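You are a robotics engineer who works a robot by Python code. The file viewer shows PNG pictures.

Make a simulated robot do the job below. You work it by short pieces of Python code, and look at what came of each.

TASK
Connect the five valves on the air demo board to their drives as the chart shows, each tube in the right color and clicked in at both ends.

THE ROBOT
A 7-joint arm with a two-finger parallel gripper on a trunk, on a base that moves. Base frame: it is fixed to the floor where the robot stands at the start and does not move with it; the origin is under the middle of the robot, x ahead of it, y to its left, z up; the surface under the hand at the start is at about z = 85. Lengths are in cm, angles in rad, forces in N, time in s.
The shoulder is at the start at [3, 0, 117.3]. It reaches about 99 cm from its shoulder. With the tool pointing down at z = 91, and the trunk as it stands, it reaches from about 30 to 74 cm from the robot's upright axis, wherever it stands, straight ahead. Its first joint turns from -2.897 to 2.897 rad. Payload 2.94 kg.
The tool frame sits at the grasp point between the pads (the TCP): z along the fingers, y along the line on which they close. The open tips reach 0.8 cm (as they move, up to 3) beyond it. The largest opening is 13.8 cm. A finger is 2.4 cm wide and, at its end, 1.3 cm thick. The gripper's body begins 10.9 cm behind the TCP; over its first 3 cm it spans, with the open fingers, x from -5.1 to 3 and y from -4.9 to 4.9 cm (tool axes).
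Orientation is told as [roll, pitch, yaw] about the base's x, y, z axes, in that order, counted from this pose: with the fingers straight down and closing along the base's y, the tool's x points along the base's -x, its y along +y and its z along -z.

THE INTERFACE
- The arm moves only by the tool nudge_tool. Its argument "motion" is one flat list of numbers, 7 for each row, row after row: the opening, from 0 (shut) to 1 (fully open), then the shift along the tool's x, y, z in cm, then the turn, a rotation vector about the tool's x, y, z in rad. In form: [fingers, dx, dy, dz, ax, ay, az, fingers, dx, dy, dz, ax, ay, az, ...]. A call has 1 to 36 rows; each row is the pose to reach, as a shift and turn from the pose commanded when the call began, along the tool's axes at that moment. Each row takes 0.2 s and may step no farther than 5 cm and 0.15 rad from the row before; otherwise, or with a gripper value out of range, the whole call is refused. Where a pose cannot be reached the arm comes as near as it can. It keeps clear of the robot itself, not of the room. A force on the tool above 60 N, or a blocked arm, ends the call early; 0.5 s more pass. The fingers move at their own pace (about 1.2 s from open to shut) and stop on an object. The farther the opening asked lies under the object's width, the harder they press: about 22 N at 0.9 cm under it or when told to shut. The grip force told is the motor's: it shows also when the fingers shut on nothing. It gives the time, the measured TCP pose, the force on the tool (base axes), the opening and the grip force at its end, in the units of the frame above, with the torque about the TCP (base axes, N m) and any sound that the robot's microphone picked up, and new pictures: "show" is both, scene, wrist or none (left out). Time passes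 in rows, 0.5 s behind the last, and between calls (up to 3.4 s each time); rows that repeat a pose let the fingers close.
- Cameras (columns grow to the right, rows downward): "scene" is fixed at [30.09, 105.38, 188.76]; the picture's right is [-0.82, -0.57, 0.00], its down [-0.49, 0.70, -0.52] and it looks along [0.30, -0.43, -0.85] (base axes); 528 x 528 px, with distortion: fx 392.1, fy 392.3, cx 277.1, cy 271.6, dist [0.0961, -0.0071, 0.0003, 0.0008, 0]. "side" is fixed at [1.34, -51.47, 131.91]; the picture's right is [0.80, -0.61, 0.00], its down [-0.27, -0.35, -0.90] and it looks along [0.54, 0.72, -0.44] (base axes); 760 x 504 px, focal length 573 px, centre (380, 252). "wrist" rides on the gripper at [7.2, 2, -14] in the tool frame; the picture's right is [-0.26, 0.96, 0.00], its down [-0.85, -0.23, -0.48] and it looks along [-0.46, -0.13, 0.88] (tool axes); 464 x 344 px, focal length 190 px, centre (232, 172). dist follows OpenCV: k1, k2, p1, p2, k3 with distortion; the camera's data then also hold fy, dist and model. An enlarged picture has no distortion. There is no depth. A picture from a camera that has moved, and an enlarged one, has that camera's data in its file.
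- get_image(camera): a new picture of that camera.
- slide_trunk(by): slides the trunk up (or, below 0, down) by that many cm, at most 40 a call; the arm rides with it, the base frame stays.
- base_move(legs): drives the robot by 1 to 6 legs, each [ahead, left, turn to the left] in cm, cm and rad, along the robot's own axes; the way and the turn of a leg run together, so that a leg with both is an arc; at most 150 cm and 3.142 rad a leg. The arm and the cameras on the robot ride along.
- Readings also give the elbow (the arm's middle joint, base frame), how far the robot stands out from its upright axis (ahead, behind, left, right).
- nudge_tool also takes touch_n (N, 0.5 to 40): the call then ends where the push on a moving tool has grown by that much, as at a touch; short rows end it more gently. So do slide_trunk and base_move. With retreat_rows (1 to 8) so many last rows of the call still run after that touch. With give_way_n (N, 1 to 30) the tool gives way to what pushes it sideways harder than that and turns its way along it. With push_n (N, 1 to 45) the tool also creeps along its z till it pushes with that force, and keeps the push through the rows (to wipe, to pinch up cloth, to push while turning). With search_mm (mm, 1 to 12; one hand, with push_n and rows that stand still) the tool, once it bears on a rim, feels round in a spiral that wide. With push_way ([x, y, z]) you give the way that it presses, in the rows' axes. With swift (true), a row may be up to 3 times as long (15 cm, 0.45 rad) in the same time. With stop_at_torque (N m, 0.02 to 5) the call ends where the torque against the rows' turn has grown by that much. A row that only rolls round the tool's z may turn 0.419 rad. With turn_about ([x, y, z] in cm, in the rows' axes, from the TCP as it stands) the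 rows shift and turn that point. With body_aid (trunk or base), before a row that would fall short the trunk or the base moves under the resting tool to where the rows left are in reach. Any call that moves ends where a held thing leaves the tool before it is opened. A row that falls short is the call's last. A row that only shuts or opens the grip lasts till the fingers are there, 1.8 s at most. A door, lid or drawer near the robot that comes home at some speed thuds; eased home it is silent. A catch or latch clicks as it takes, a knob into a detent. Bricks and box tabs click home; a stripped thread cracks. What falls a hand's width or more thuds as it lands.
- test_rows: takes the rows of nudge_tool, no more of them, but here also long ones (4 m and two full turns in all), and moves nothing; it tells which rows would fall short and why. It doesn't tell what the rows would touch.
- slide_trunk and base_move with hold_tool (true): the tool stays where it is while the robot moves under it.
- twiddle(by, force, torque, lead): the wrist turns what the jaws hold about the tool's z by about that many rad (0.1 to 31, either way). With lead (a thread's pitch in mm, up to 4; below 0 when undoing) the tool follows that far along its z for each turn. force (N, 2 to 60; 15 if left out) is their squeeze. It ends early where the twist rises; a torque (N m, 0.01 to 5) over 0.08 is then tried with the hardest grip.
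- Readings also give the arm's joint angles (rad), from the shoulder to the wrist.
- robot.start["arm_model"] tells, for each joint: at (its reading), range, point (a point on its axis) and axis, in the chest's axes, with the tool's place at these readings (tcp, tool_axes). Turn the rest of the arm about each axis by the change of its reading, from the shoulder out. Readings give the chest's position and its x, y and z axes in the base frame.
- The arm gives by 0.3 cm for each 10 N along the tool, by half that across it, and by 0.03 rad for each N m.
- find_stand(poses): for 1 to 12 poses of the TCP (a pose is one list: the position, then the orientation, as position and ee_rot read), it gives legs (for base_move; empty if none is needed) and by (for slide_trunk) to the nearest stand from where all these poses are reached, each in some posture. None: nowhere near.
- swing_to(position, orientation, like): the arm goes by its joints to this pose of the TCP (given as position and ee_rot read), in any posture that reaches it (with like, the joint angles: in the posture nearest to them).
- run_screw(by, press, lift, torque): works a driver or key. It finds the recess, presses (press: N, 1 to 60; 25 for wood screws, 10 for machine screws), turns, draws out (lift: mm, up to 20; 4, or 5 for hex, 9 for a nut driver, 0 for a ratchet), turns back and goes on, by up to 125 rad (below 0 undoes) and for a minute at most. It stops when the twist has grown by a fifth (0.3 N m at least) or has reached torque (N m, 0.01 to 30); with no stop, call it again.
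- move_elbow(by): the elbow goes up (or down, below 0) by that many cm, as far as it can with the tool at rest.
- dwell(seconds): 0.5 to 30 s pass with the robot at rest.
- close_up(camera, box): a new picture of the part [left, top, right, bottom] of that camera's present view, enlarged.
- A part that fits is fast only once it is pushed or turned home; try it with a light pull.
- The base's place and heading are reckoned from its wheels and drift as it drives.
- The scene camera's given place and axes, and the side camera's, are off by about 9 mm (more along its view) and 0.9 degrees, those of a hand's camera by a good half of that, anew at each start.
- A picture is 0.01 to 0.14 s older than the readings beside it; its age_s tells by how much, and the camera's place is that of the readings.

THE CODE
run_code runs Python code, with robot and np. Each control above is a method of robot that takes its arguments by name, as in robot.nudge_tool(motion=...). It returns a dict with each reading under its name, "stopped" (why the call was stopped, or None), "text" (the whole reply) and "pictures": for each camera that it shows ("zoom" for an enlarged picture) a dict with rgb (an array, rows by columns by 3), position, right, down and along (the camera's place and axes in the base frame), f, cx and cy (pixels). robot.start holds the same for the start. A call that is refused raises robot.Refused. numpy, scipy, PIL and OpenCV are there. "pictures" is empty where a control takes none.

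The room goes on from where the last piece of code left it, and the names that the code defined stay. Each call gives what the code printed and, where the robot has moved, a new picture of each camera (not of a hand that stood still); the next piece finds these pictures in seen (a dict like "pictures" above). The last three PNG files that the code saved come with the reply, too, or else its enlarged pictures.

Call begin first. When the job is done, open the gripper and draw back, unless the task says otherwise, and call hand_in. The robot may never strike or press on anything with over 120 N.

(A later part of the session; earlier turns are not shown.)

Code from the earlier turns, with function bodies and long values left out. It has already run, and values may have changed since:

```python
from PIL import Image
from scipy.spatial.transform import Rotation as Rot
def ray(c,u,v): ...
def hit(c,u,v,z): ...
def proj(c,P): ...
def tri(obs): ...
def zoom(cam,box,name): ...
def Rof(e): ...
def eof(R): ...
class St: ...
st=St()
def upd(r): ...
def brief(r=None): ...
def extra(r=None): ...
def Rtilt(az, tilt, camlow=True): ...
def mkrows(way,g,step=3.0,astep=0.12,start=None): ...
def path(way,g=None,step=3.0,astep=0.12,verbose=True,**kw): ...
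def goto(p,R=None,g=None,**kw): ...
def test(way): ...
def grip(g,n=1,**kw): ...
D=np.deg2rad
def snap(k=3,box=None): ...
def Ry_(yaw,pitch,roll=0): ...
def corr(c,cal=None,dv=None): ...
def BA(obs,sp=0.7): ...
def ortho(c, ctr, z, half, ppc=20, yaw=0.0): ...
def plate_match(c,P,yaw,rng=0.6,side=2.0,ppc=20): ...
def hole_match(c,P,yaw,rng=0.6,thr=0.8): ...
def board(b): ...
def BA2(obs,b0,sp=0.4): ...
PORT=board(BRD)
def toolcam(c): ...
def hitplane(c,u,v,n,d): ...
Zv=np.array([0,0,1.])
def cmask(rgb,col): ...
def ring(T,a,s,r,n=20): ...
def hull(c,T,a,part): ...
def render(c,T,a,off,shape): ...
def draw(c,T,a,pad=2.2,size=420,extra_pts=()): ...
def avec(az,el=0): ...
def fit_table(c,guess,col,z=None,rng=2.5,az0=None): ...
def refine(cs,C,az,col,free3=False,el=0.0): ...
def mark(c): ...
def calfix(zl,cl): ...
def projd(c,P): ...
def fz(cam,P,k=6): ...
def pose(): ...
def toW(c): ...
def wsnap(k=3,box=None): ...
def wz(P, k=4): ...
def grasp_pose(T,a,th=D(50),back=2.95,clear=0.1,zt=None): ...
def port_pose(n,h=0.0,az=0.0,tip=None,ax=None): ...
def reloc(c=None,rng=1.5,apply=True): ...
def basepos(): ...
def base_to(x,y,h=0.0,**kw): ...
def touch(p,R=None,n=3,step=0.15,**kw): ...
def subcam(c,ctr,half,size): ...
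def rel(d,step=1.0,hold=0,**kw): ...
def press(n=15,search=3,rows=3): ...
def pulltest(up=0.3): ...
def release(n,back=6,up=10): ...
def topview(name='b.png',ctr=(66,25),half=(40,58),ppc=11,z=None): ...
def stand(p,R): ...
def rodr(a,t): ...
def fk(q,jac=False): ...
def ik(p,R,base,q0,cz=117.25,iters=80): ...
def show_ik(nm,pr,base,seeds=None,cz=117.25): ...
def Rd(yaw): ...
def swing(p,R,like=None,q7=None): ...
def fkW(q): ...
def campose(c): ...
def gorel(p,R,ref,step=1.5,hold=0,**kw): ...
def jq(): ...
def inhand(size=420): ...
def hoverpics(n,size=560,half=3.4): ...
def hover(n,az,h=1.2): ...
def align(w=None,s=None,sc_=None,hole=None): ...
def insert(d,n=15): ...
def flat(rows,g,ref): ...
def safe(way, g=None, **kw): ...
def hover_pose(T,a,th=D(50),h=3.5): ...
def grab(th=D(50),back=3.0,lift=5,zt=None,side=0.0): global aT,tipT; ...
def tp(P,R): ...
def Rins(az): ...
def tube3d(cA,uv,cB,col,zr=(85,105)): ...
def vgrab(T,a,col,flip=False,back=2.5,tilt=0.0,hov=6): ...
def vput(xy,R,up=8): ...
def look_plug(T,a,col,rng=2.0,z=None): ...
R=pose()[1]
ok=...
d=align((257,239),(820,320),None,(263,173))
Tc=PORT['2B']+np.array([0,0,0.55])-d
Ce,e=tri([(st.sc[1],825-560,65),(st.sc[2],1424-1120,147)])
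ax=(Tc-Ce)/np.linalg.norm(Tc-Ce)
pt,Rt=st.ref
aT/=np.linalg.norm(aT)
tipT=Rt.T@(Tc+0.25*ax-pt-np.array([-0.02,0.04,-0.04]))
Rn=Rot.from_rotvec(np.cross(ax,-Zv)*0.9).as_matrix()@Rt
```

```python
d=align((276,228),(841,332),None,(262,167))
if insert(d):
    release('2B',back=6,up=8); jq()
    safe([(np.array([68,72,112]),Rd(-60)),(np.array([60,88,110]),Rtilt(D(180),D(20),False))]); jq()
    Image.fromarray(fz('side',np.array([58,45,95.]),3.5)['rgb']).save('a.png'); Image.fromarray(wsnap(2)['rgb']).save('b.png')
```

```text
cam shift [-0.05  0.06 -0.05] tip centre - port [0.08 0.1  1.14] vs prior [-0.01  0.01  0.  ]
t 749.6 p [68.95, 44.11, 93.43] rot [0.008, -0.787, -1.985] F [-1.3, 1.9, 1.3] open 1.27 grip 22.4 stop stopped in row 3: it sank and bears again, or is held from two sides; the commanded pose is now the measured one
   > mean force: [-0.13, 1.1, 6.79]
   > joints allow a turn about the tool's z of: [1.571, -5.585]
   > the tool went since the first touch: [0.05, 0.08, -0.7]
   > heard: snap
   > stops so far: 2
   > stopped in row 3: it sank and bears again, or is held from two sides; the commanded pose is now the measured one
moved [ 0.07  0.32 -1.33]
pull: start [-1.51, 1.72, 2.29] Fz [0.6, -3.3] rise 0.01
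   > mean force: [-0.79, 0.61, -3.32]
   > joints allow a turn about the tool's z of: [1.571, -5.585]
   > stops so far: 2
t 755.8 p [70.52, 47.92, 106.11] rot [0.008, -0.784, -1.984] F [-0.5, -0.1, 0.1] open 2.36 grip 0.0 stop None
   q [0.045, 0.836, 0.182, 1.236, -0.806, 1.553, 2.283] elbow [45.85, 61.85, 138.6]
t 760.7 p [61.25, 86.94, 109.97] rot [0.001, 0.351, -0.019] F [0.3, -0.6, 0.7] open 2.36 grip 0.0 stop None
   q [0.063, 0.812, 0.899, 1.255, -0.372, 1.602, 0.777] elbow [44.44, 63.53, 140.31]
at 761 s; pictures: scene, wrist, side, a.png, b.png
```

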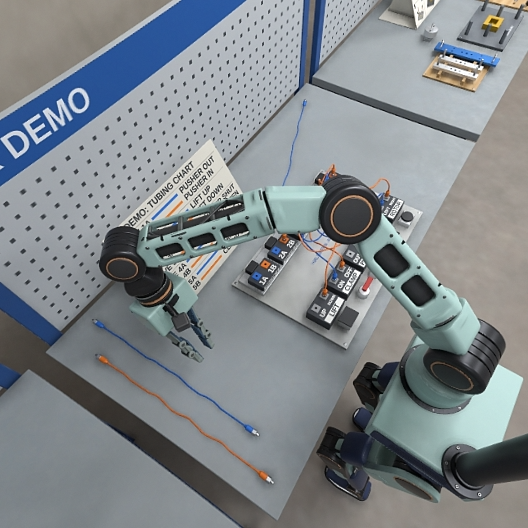

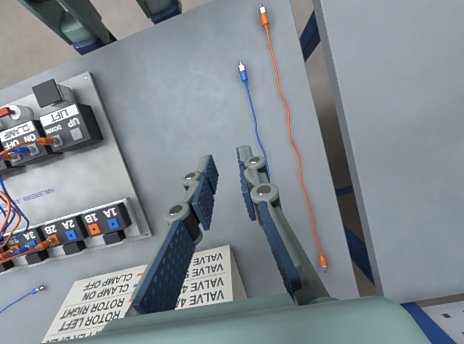

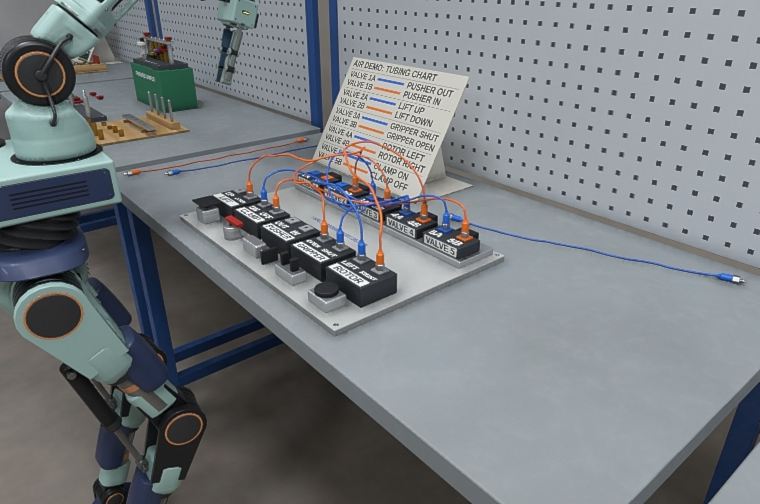

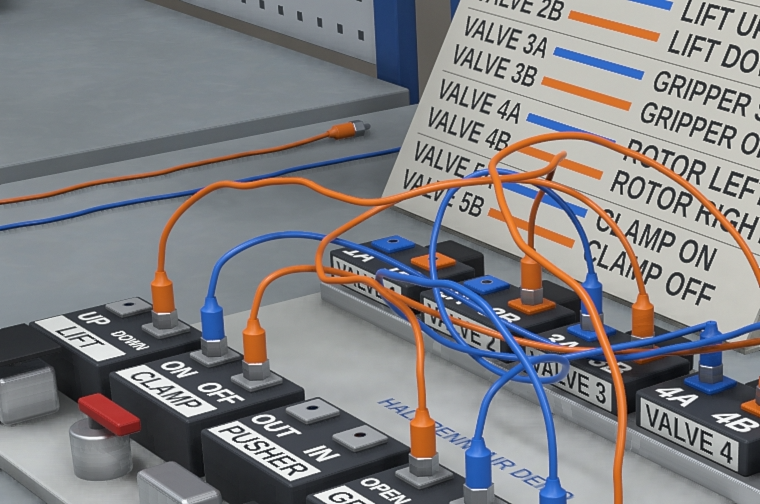

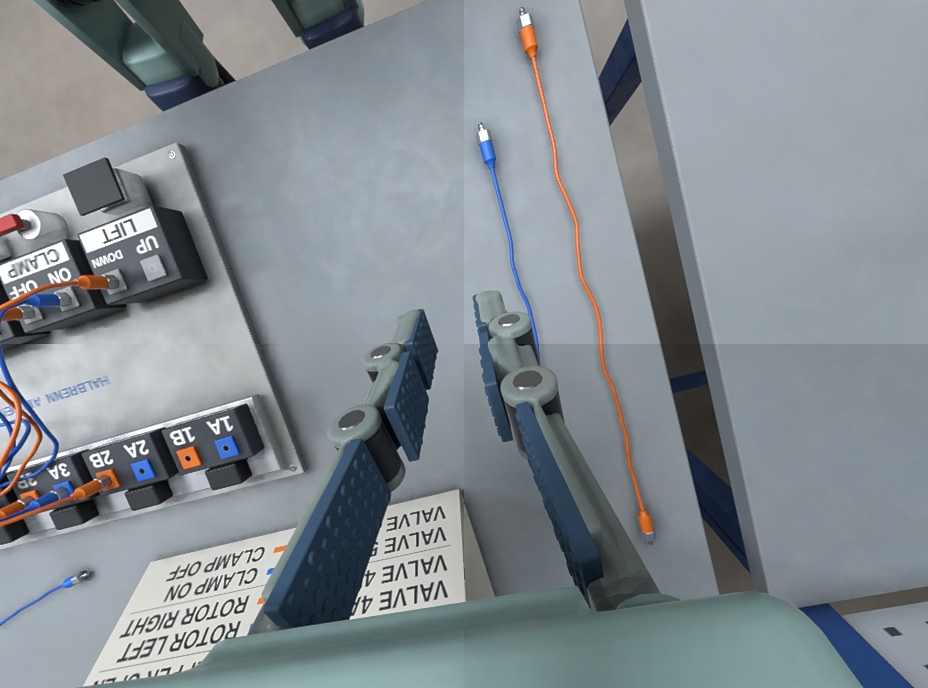

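```python
safe([(np.array([58,70,112]),Rtilt(D(170),D(15),False))])
base_to(5,75,0,hold_tool=True); c=reloc()
T,a,e=fit_table(fz('scene',np.array([45.2,92.7,85.7])),(45.2,92.7),'b',rng=1.5,az0=D(180)); print(T,a,e)
TH=D(52); aT=np.array([np.cos(TH),0,np.sin(TH)]); ph,Rh=hover_pose(T,a,TH)
show_ik('pick',(ph,Rh),basepos())
ok=safe([(np.array([50,90,104]),Rtilt(D(180),D(35),False)),(ph+5*Zv,Rh),(ph,Rh)],g=0.18); jq()
if ok:
    look_plug(T,a,'b')
    if st.fit<0.03: ok=grab(TH)
if ok:
    R=pose()[1]
    ok=safe([tp([28,87,91],R),tp([34,70,95],Rtilt(D(195),D(48),False)),tp([43,61,99],Rtilt(D(200),D(30),False))],step=2); jq()
```

```text
t 762.6 p [58.93, 69.1, 111.94] rot [-0.002, 0.256, -0.198] F [0.6, 0.3, -0.1] open 2.36 grip 0.0 stop None
base [ 5.37 74.42 -0.  ] None
   > stops so far: 2
reloc: too few 1
[42.36 92.68 85.66] [-1.   -0.02  0.  ] 0.015791438934367102
pick (np.float64(5.373539644990119), np.float64(74.41553813982837), np.float64(-0.002451792708635714)) err 0.0 margin 0.26 [-0.12  1.22  0.37  1.07 -0.04  1.75  0.41] elbow [ 42.88  79.87 126.6 ]
t 769.9 p [49.35, 92.49, 91.15] rot [0.003, 0.909, 0.002] F [-0.6, -0.5, 0.1] open 2.46 grip 0.0 stop None
   q [0.058, 1.328, 0.771, 1.065, -0.342, 1.794, 0.609] elbow [44.95, 74.27, 123.34]
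plug [42.57 92.43 85.66] az -178.4 fit 0.0130
second look [42.6  92.43 85.66] fit 0.0160 to go [ 0.14  0.01 -1.36]
touch corner z 85.32
opening 1.27 F [-0.11, 0.18, 0.04]
t 776.6 p [48.54, 91.59, 92.72] rot [0.002, 0.906, 0.007] F [-0.3, -0.2, -0.3] open 1.27 grip 21.3 stop None
t 782.9 p [46.88, 61.28, 102.28] rot [0.002, 0.526, 0.331] F [-0.1, 0.0, -1.3] open 1.27 grip 21.9 stop None
   q [0.763, 0.744, 0.867, 1.695, -0.661, 1.543, -0.017] elbow [29.57, 58.2, 141.67]
at 783 s; pictures: scene, wrist, side, a.png
```

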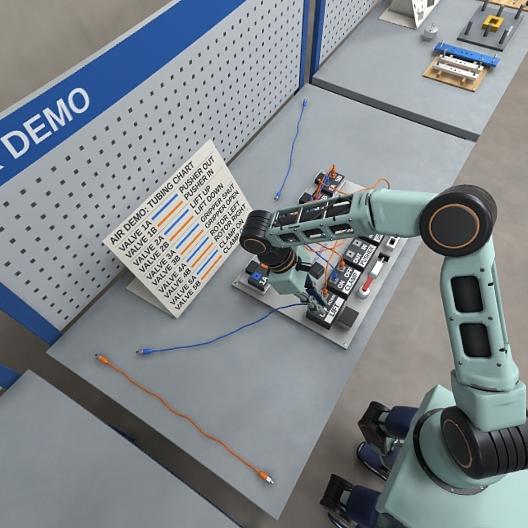

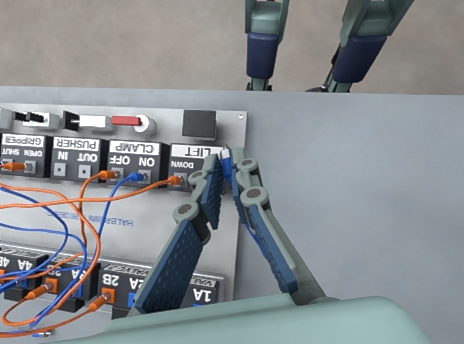

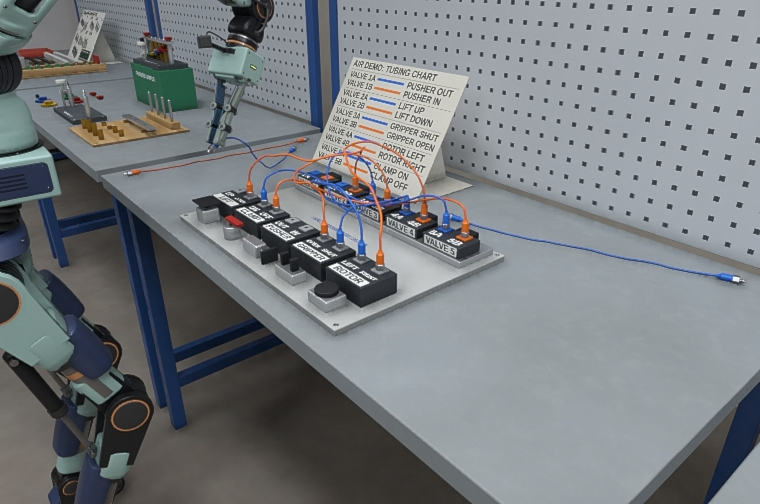

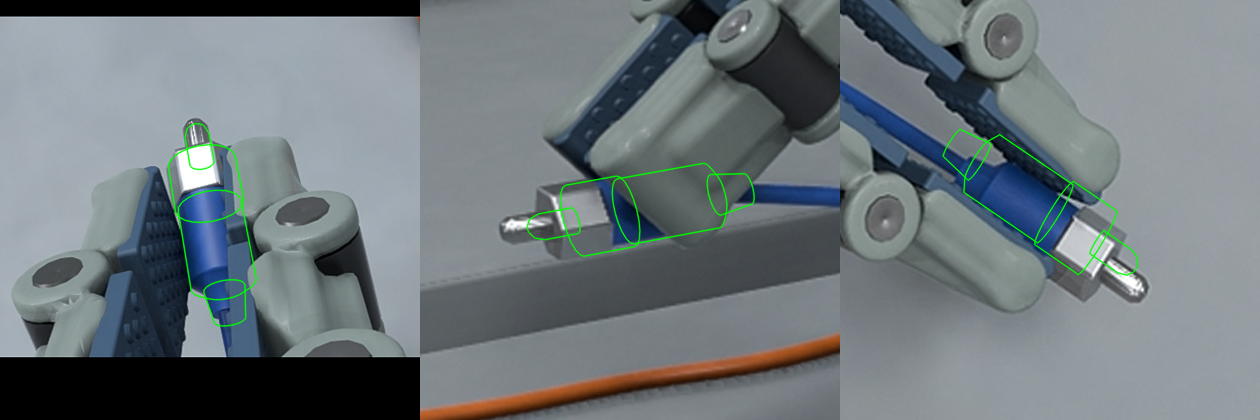

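```python
base_to(-3,78,0,hold_tool=True); c=reloc()
ok=safe([tp([46,61,100],Rtilt(0,D(5)))],step=2.5); c=reloc()
ok=ok and safe([tp([46,60,97],Rins(-8)),port_pose('UP',3.0,D(-8))],step=2.5); jq()
if ok: hover('UP',D(-8))
```

```text
base [-2.97 78.33 -0.  ] None
   > stops so far: 2
reloc 2 shift [-0.14  0.52] yaw 0.0002 res 0.002
t 787.1 p [47.68, 59.72, 104.83] rot [-0.003, -0.085, -0.027] F [-0.1, 0.3, -0.4] open 1.27 grip 22.3 stop None
reloc 4 shift [-0.26 -0.01] yaw -0.0023 res 0.071
t 789.6 p [46.69, 57.09, 97.55] rot [0.008, -0.659, -0.162] F [0.5, -0.8, -0.2] open 1.27 grip 22.0 stop None
   q [0.979, 0.415, 0.476, 2.321, -0.539, -0.18, 0.106] elbow [11.88, 64.47, 148.64]
t 790.5 p [46.79, 56.98, 95.65] rot [-0.003, -0.667, -0.157] F [0.2, 0.2, 0.2] open 1.27 grip 22.4 stop None
   q [0.883, 0.457, 0.374, 2.327, -0.483, -0.25, 0.047] elbow [13.6, 64.13, 147.71]
marks tip [array([264., 247.]), array([865., 332.]), array([1391.,  286.])] cone [array([319., 554.]), array([826.,  -5.]), array([1423.,  129.])] hole [255. 144.] tip off [ 0.17 -0.17  1.13]
at 790 s; pictures: scene, wrist, side, a.png
```

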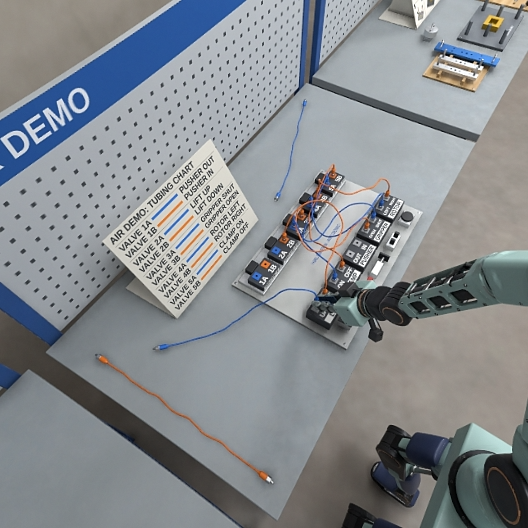

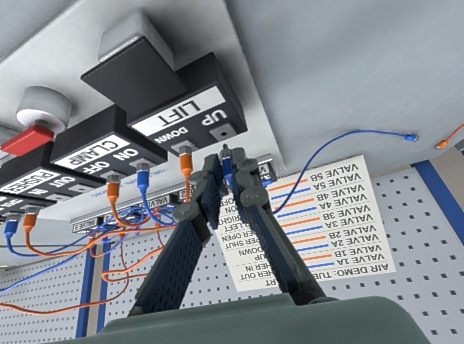

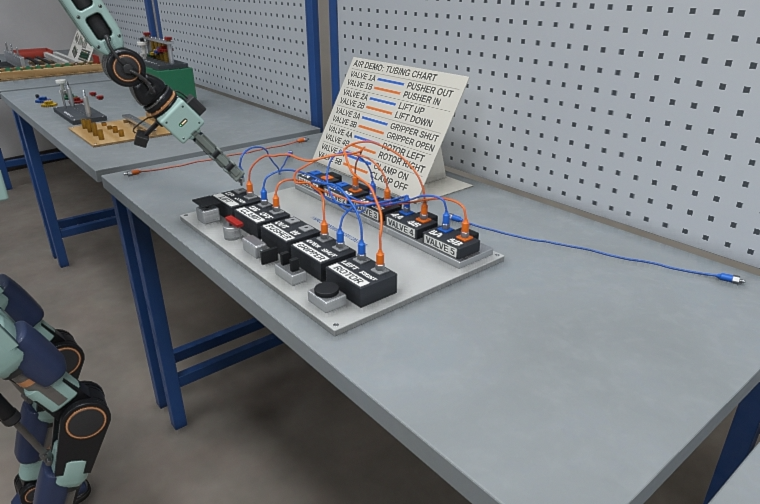

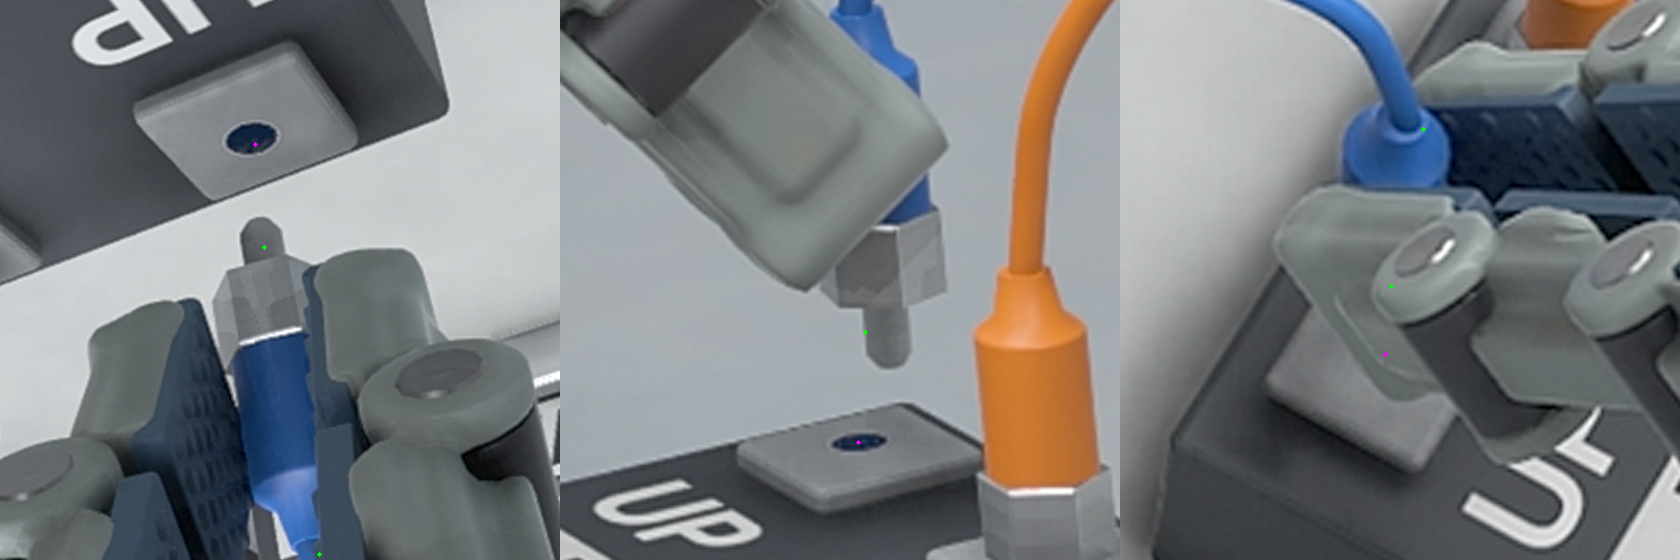

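```python
d=align((262,237),(889,346),None,(251,138))
if insert(d):
    release('UP',back=5,up=9); jq()
    topview(ctr=(62,72),half=(36,40),ppc=14)
    T,a,e=fit_table(fz('scene',np.array([77,88,85.7])),(77,88),'b',rng=4); print(T,np.degrees(np.arctan2(a[1],a[0])),e)
```

```text
cam shift [0.06 0.03 0.07] tip centre - port [ 0.41 -0.21  1.17] vs prior [ 0.19 -0.07 -0.27]
t 796.0 p [46.5, 57.23, 93.62] rot [-0.001, -0.726, -0.154] F [-2.8, 1.6, 3.4] open 1.27 grip 21.6 stop stopped in row 3: it sank and bears again, or is held from two sides; the commanded pose is now the measured one
   > mean force: [-0.93, 0.75, 7.59]
   > joints allow a turn about the tool's z of: [5.411, -4.887]
   > the tool went since the first touch: [-0.03, 0.05, -0.79]
   > heard: snap
   > stops so far: 2
   > stopped in row 3: it sank and bears again, or is held from two sides; the commanded pose is now the measured one
moved [-0.03 -0.03 -1.47]
pull: start [-3.11, 1.09, 2.29] Fz [0.0, -5.4] rise 0.03
   > mean force: [-1.86, -1.2, -5.4]
   > joints allow a turn about the tool's z of: [5.411, -4.887]
   > stops so far: 2
t 803.0 p [43.32, 57.73, 106.77] rot [0.001, -0.725, -0.157] F [0.4, -0.4, -0.1] open 2.36 grip 0.1 stop None
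   q [1.55, 0.113, 0.979, 2.41, -1.607, -0.211, 1.21] elbow [4.04, 71.95, 152.29]
[78.51 91.   85.66] 47.25194708828344 0.022418873088837995
at 803 s; pictures: scene, wrist, side, b.png
```

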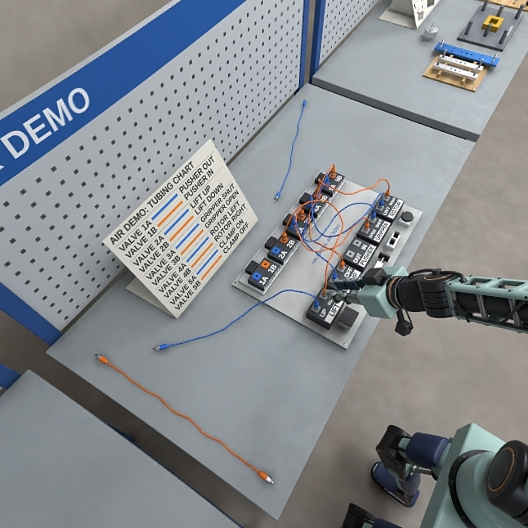

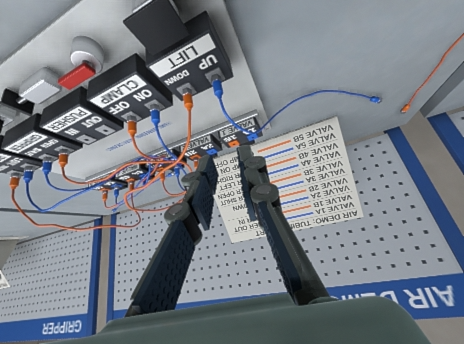

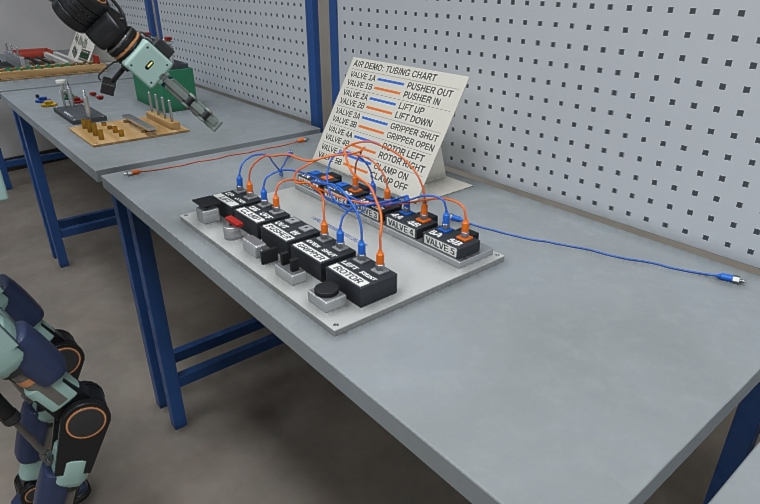

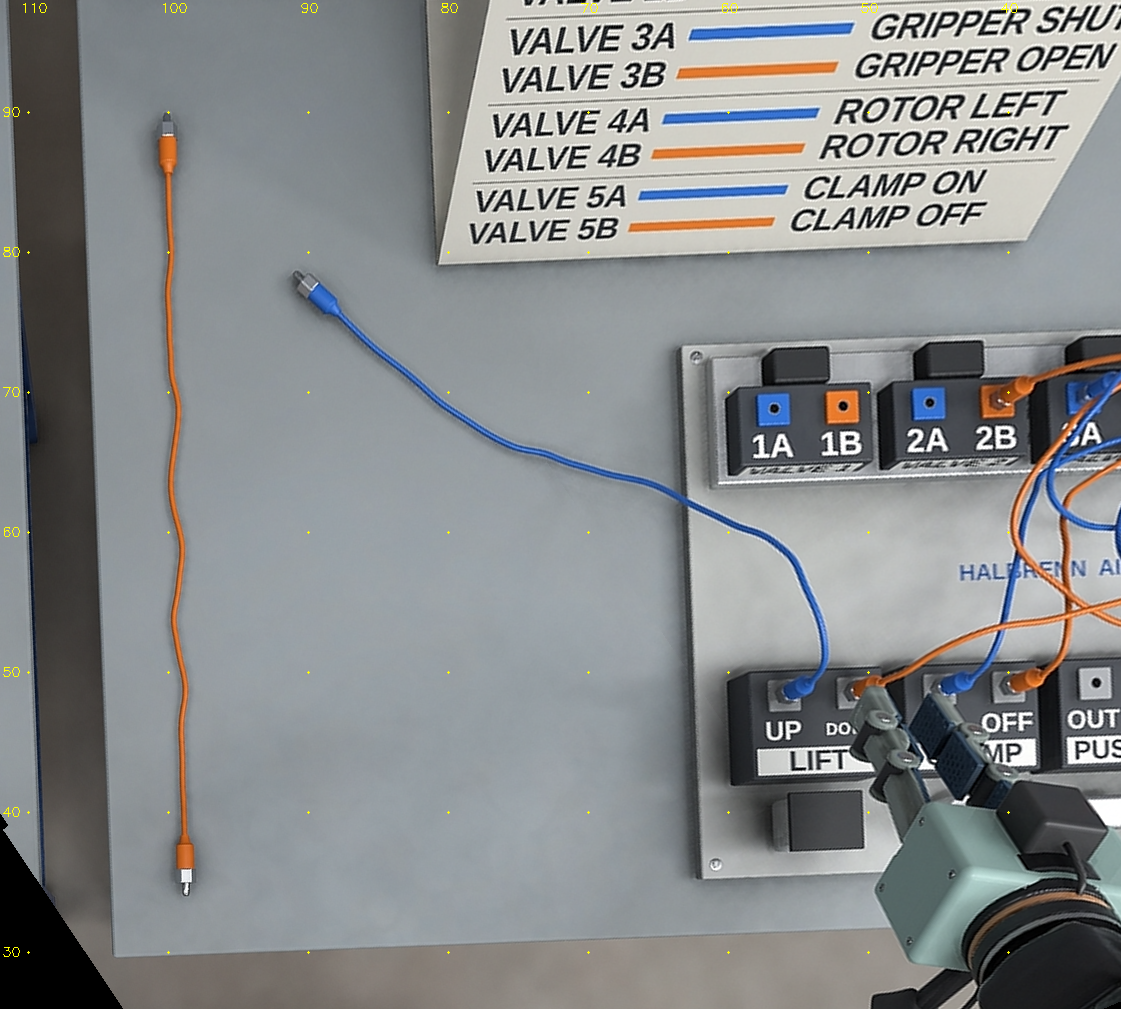

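```python
brief()
print(jq(), basepos())
print(T,a)
for c in ['scene','side','wrist']:
    r=robot.get_image(camera=c)
    from PIL import Image
    Image.fromarray(r['pictures'][c]['rgb']).save(c+'.png')
```

```text
t 803.0 p [43.32, 57.73, 106.77] rot [0.001, -0.725, -0.157] F [0.4, -0.4, -0.1] open 2.36 grip 0.1 stop None
   q [1.55, 0.113, 0.979, 2.41, -1.607, -0.211, 1.21] elbow [4.04, 71.95, 152.29]
None (np.float64(-3.304913813799768), np.float64(78.95488164894594), np.float64(-0.002457930337595105))
[78.51 91.   85.66] [0.68 0.73 0.  ]
at 803 s; pictures: scene.png, side.png, wrist.png
```

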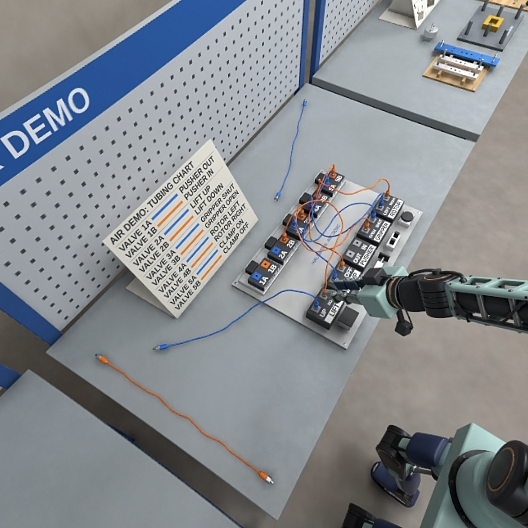

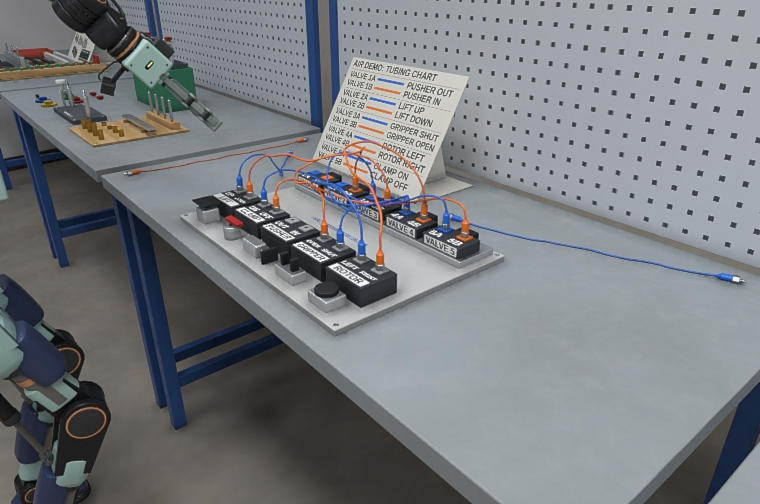

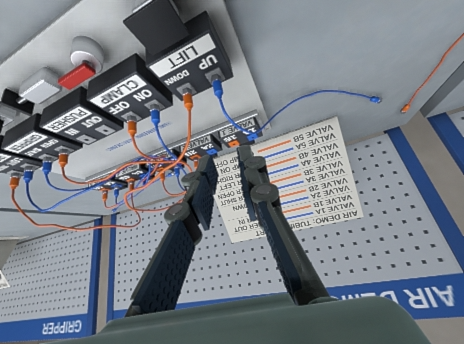

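```python
TH=D(52); aT=np.array([np.cos(TH),0,np.sin(TH)])
ph,Rh=hover_pose(T,a,TH); print(ph,Rh)
```

```text
[75.2  86.68 91.12] [[ 0.42  0.73  0.53]
 [ 0.45 -0.68  0.58]
 [ 0.79  0.   -0.62]]
at 803 s; pictures: none, as the robot has not moved
```

```python
for b in [(13,64,0),(8,70,0),(10,78,0)]:
    show_ik('pick',(ph,Rh),b)
    for az in (-112,-95):
        show_ik('2A %d'%az,port_pose('2A',1,D(az)),b)
print(st.r['chest position'])
p,R=pose(); print(p,R)
```

```text
pick (13, 64, 0) err 0.0 margin 0.64 [-0.85  1.11 -0.88  1.93 -0.84 -1.16 -2.23] elbow [ 40.01  87.11 131.29]
2A -112 (13, 64, 0) err 0.0 margin 0.90 [-0.42  0.98 -0.64  1.41 -0.11  1.1   1.98] elbow [ 45.63  74.95 134.87]
2A -95 (13, 64, 0) err 0.0 margin 0.91 [-0.46  0.85 -0.57  1.65 -0.32  0.84  1.93] elbow [ 42.78  75.15 138.86]
pick (8, 70, 0) err 0.0 margin 0.81 [ 0.66  1.2   0.94  1.76  0.59 -0.04  1.33] elbow [ 39.89  51.25 128.29]
2A -112 (8, 70, 0) err 0.0 margin 0.82 [-0.33  1.17 -0.82  1.13  0.1   1.19  1.77] elbow [ 44.08  78.62 129.07]
2A -95 (8, 70, 0) err 0.0 margin 1.11 [-0.24  0.93 -0.47  1.43 -0.38  0.9   1.85] elbow [ 41.13  75.91 136.37]
pick (10, 78, 0) err 0.0 margin 0.75 [0.83 1.17 0.92 1.82 0.67 0.08 1.17] elbow [ 37.97  54.79 129.34]
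2A -112 (10, 78, 0) err 0.0 margin 0.91 [-0.07  1.05 -0.5   1.19 -0.26  1.1   1.87] elbow [ 45.73  78.6  132.62]
2A -95 (10, 78, 0) err 0.0 margin 1.09 [-0.1   0.9  -0.46  1.47 -0.44  0.8   1.78] elbow [ 43.16  79.57 137.14]
[-1.82, 78.26, 116.93]
[ 42.18  59.   106.77] [[-0.74  0.14  0.66]
 [ 0.1   0.99 -0.09]
 [-0.66  0.   -0.75]]
at 803 s; pictures: none, as the robot has not moved
```

```python
ok=safe([(np.array([50,64,114.]),Rtilt(0,D(30),True)),(np.array([58,72,114.]),Rd(0))],g=0.18); jq()
if ok:
    base_to(8,74,0,hold_tool=True); brief(); jq()
```

```text
t 806.4 p [59.25, 70.3, 114.01] rot [-0.006, 0.0, -0.017] F [0.2, -0.2, 0.2] open 2.47 grip 0.1 stop None
   q [-0.225, 0.681, -0.609, 1.14, -2.777, -1.424, 2.812] elbow [25.71, 81.61, 143.35]
base [ 7.86 73.65  0.  ] None
   > stops so far: 2
t 809.5 p [59.08, 70.1, 114.12] rot [-0.006, -0.006, -0.019] F [-0.4, -0.5, -0.6] open 2.47 grip 0.1 stop None
   q [-0.614, 0.365, -0.829, 1.667, -2.864, -1.229, 2.864] elbow [26.31, 79.37, 149.84]
at 809 s; pictures: scene, wrist, side
```

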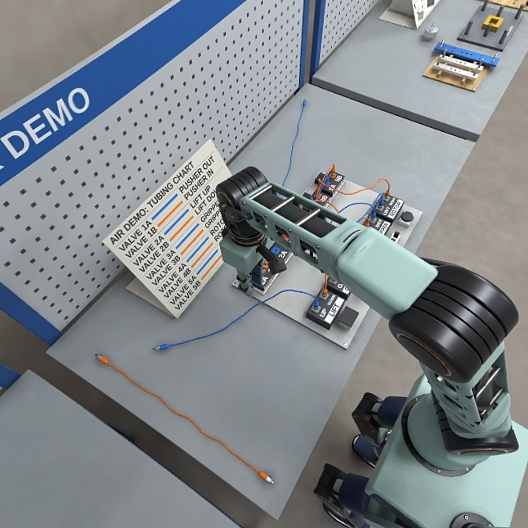

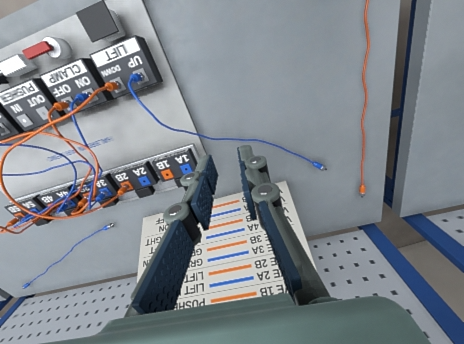

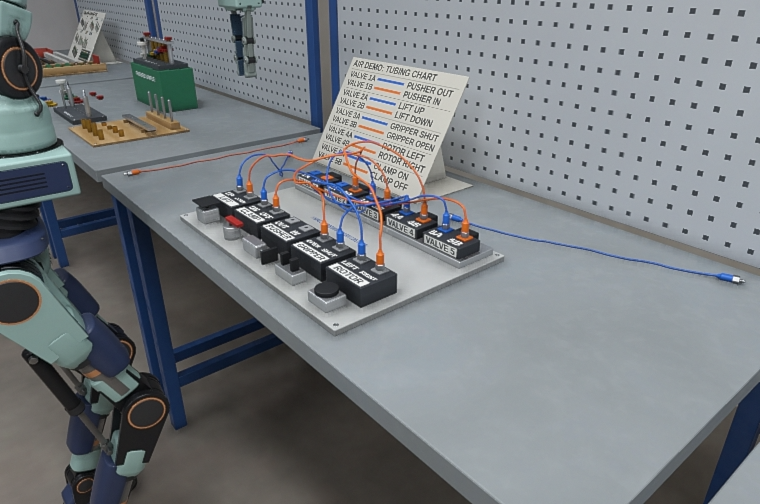

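```python
for qq in ([0.15,0.15,0,2.0,0,0.25,0],[-0.2,0.2,0,1.85,0,0.25,0],[-0.2,0.25,0,1.7,0,0.3,0]):
    p,R=fkW(qq); print(qq,p,R[:,2],R[:,0]); print(test([(p,R)]))
```

```text
[0.15, 0.15, 0, 2.0, 0, 0.25, 0] [ 68.5   64.97 115.67] [ 0.67 -0.1  -0.74] [-0.73  0.11 -0.68]
every row is in reach
[-0.2, 0.2, 0, 1.85, 0, 0.25, 0] [ 73.    86.29 120.32] [ 0.73  0.15 -0.67] [-0.65 -0.13 -0.75]
every row is in reach
[-0.2, 0.25, 0, 1.7, 0, 0.3, 0] [ 76.67  87.03 124.11] [ 0.76  0.16 -0.63] [-0.62 -0.13 -0.78]
every row is in reach
at 809 s; pictures: scene, wrist, side
```

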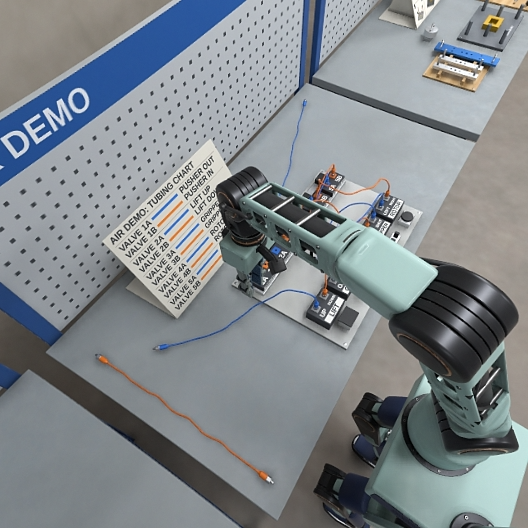

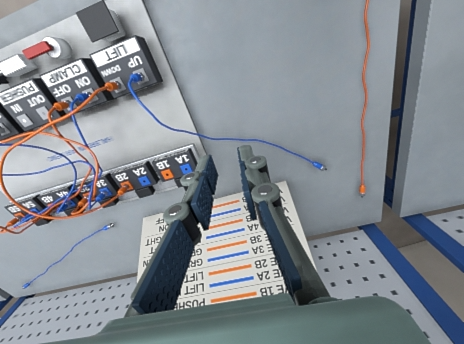

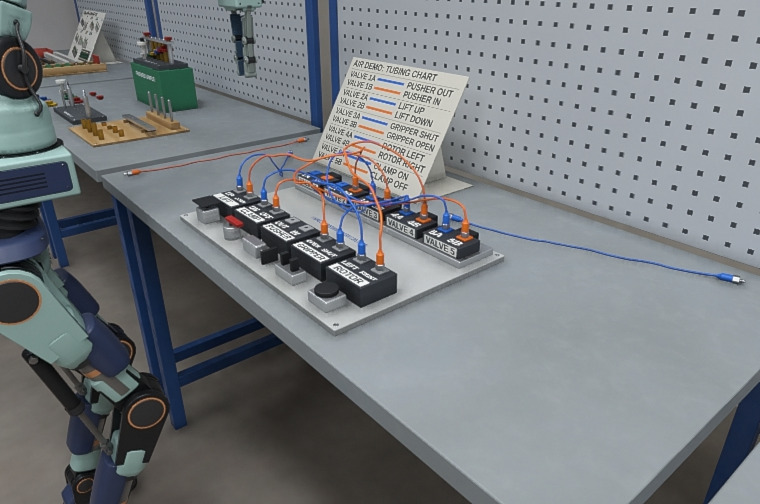

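```python
qq=[-0.2,0.2,0,1.85,0,0.25,0]; p,R=fkW(qq)
if goto(p,R):
    jq(); swing(p,R,like=qq)
    ok=safe([(np.array([62,72,117.]),Rd(0)),(np.array([60,68,116.]),Rd(-120))]); jq()
    c=reloc(apply=False)
```

```text
t 811.6 p [74.78, 84.64, 120.15] rot [0.0, -0.836, 0.183] F [0.3, 0.2, -0.5] open 2.47 grip 0.0 stop None
   q [-1.1, 0.375, -1.098, 1.843, -2.128, -0.414, 2.311] elbow [21.97, 84.89, 149.85]
t 814.8 p [74.68, 84.52, 120.31] rot [-0.001, -0.842, 0.185] F [0.2, 0.1, -0.8] open 2.47 grip 0.0 stop None
   q [-0.141, 0.201, 0.065, 1.85, -0.037, 0.25, 0.024] elbow [22.77, 74.49, 151.32]
t 821.2 p [61.28, 66.32, 116.07] rot [0.003, 0.006, -2.115] F [-0.1, -0.6, -0.2] open 2.47 grip 0.0 stop None
   q [-0.208, 0.351, -0.424, 1.532, 0.154, 1.286, 1.857] elbow [27.52, 74.48, 149.42]
reloc 3 shift [ 0.2  -0.06] yaw 0.0052 res 0.014
at 821 s; pictures: scene, wrist, side, 1456_zoom.png, 1457_zoom.png, 1458_zoom.png
```

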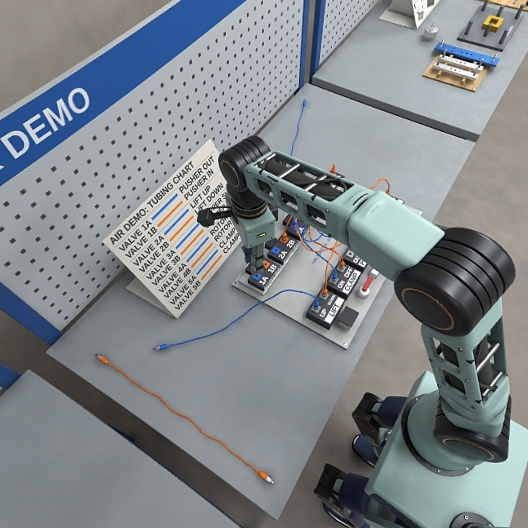

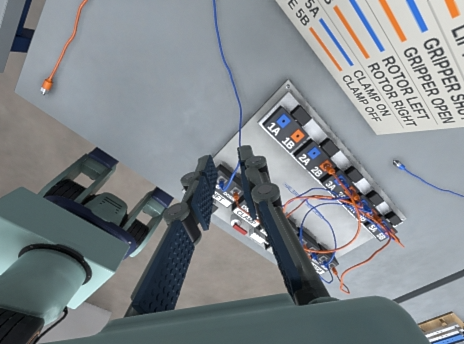

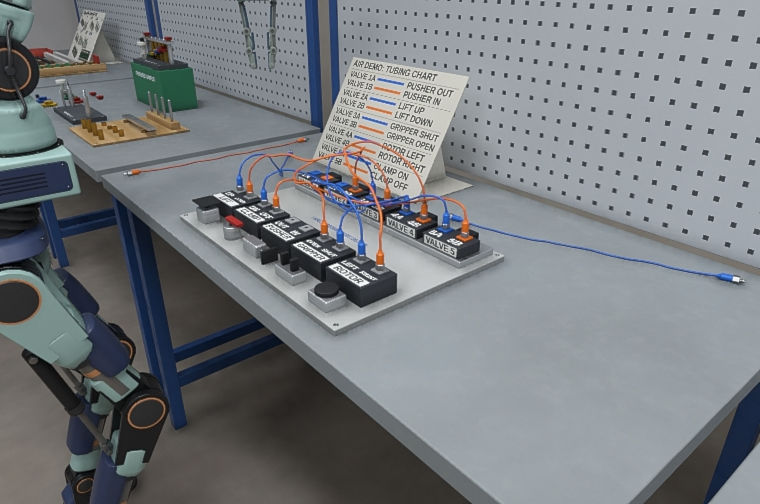

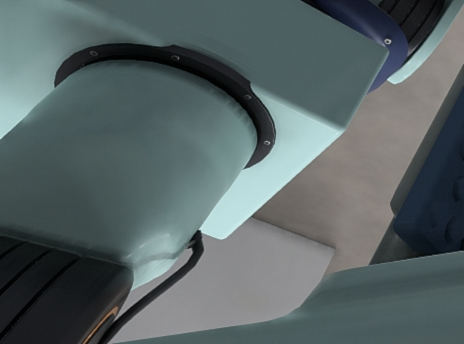

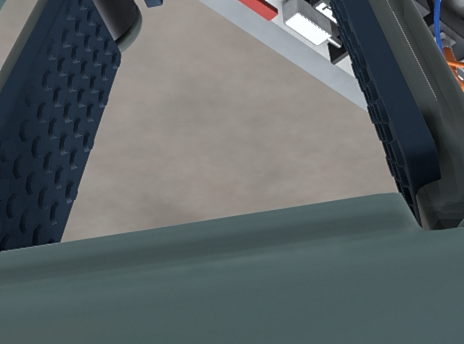

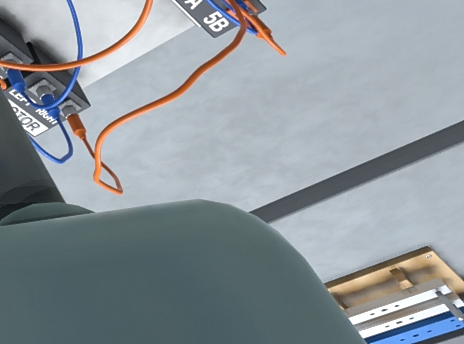

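```python
c=reloc()
TH=D(52); aT=np.array([np.cos(TH),0,np.sin(TH)]); ph,Rh=hover_pose(T,a,TH)
ok=safe([(np.array([66,78,112.]),Rd(-133)),(ph+10*Zv,Rh),(ph,Rh)],g=0.18); jq()
if ok:
    look_plug(T,a,'b')
    if st.fit<0.03: print(grab(TH))
```

```text
reloc 3 shift [ 0.2  -0.05] yaw 0.0053 res 0.013
t 826.1 p [76.88, 84.84, 91.1] rot [-0.004, 0.911, -2.348] F [-0.6, 0.0, -0.2] open 2.47 grip 0.1 stop None
   q [0.269, 0.915, 0.281, 1.758, 1.735, 0.506, 0.559] elbow [41.83, 65.48, 136.32]
plug [78.23 91.03 85.66] az 47.7 fit 0.0153
second look [78.33 91.16 85.66] fit 0.0194 to go [ 0.05  0.   -1.22]
touch corner z 85.19
opening 1.31 F [0.08, 0.28, 0.28]
t 832.0 p [76.73, 86.15, 92.8] rot [-0.006, 0.909, -2.337] F [-0.2, 0.3, 0.0] open 1.31 grip 22.3 stop None
True
at 832 s; pictures: scene, wrist, side, a.png
```

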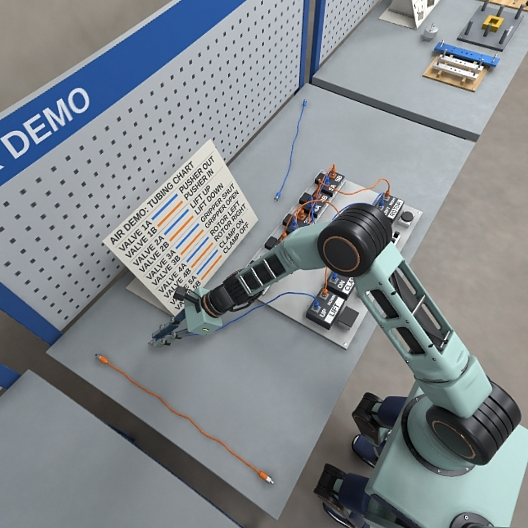

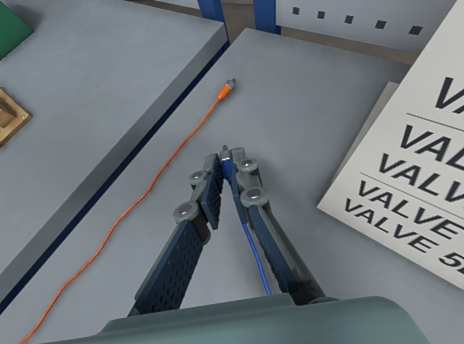

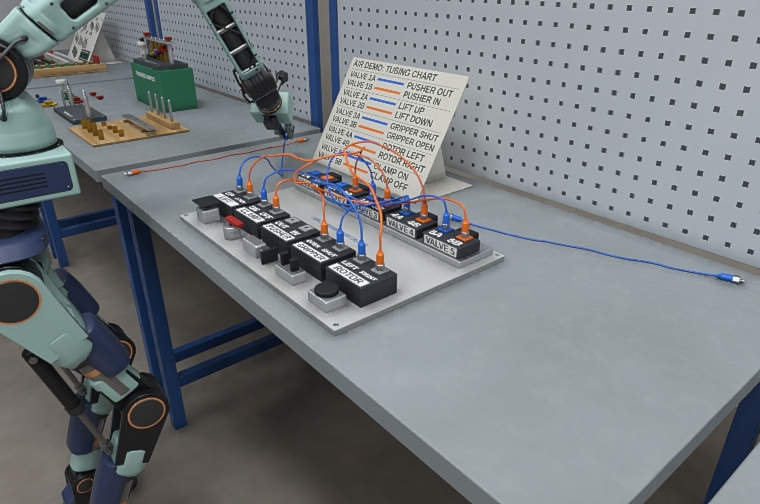

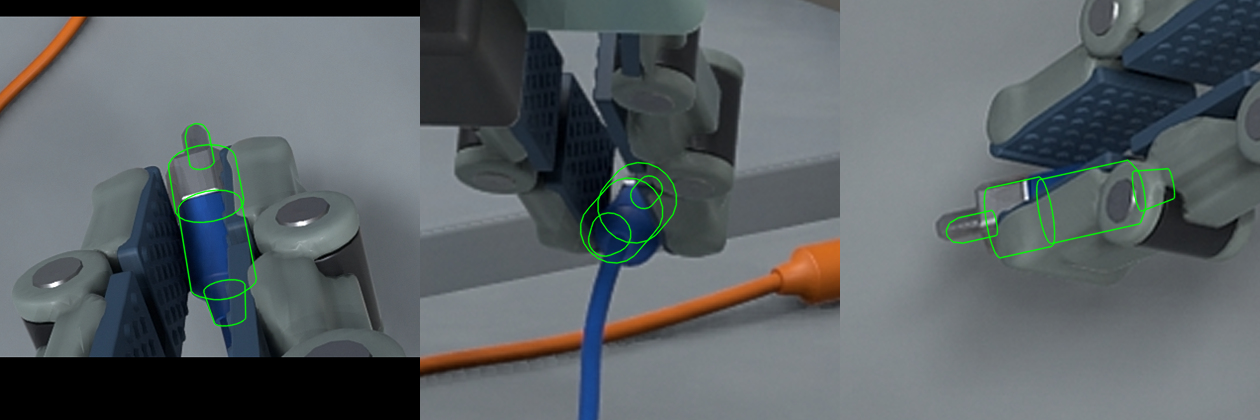

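```python
Ri=Rins(-112)
ok=safe([tp((70,80,101),Rh),tp((64,68,105),Rd(-122)),tp((64,58,104),Ri),port_pose('2A',9,D(-112)),port_pose('2A',3,D(-112))]); jq()
if ok: hover('2A',D(-112))
```

```text
t 840.3 p [68.99, 48.36, 97.67] rot [0.011, -0.666, -1.98] F [-0.2, 0.2, 0.0] open 1.31 grip 22.0 stop None
   q [-0.086, 1.028, -0.412, 1.112, -0.319, 1.211, 1.93] elbow [44.4, 73.82, 132.91]
t 841.0 p [68.96, 48.51, 95.86] rot [-0.002, -0.656, -1.982] F [0.7, 0.2, -0.1] open 1.31 grip 21.8 stop None
   q [-0.08, 1.058, -0.407, 1.101, -0.307, 1.204, 1.939] elbow [45.62, 73.73, 131.85]
marks tip [array([271., 244.]), array([838., 317.]), array([1397.,  307.])] cone [array([327., 556.]), array([829., -13.]), array([1399.,  106.])] hole [256. 145.] tip off [0.   0.07 1.26]
at 841 s; pictures: scene, wrist, side, a.png
```

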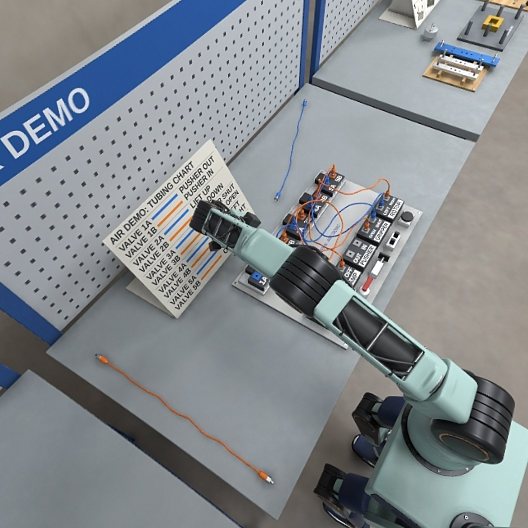

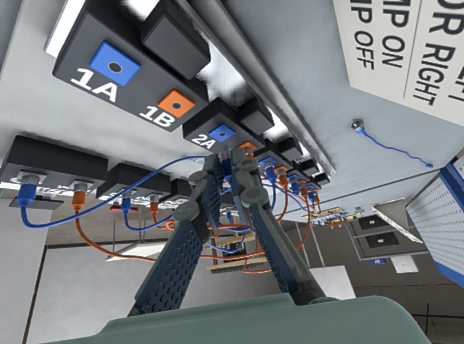

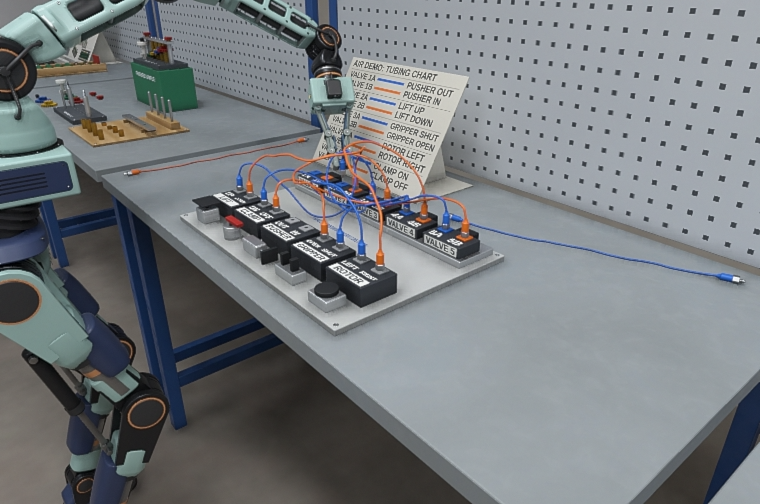

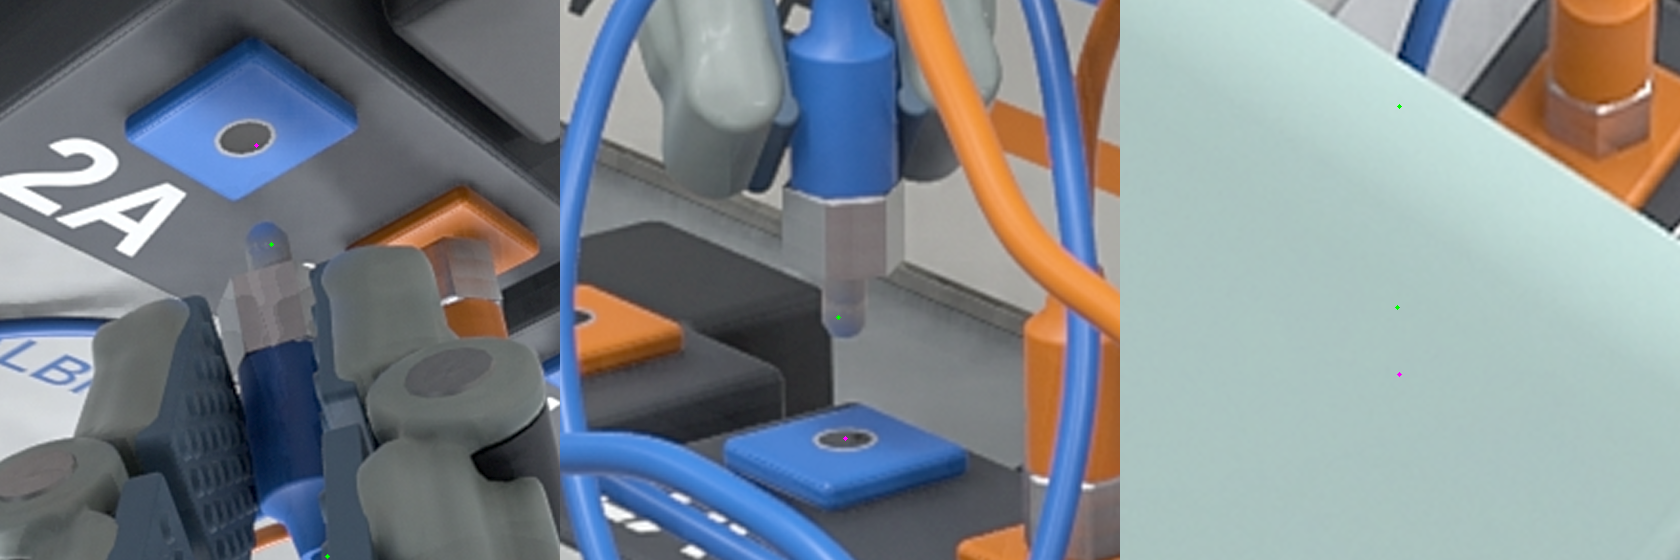

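```python
d=align((267,243),(845,317),None,(245,137)); print(d)
if insert(d): release('2A',back=5,up=8)
```

```text
cam shift [ 0.07 -0.12  0.09] tip centre - port [ 0.01 -0.07  1.55] vs prior [-0.06 -0.02 -0.05]
[-0.01  0.07 -1.  ]
t 846.0 p [68.94, 48.6, 93.5] rot [-0.007, -0.701, -1.982] F [-2.2, 0.4, 0.3] open 1.31 grip 21.9 stop stopped in row 3: it sank and bears again, or is held from two sides; the commanded pose is now the measured one
   > mean force: [-0.06, 0.74, 6.86]
   > joints allow a turn about the tool's z of: [1.571, -5.236]
   > the tool went since the first touch: [0.05, 0.03, -0.76]
   > heard: snap
   > stops so far: 2
   > stopped in row 3: it sank and bears again, or is held from two sides; the commanded pose is now the measured one
moved [ 0.07  0.24 -1.46]
pull: start [-2.59, 0.57, 1.7] Fz [0.0, -1.5, -3.8] rise 0.01
   > mean force: [-2.32, -1.34, -3.79]
   > joints allow a turn about the tool's z of: [1.571, -5.236]
   > stops so far: 2
t 852.8 p [70.43, 51.58, 106.03] rot [-0.003, -0.697, -1.981] F [0.6, 0.3, -0.7] open 2.37 grip 0.0 stop None
at 853 s; pictures: scene, wrist, side
```

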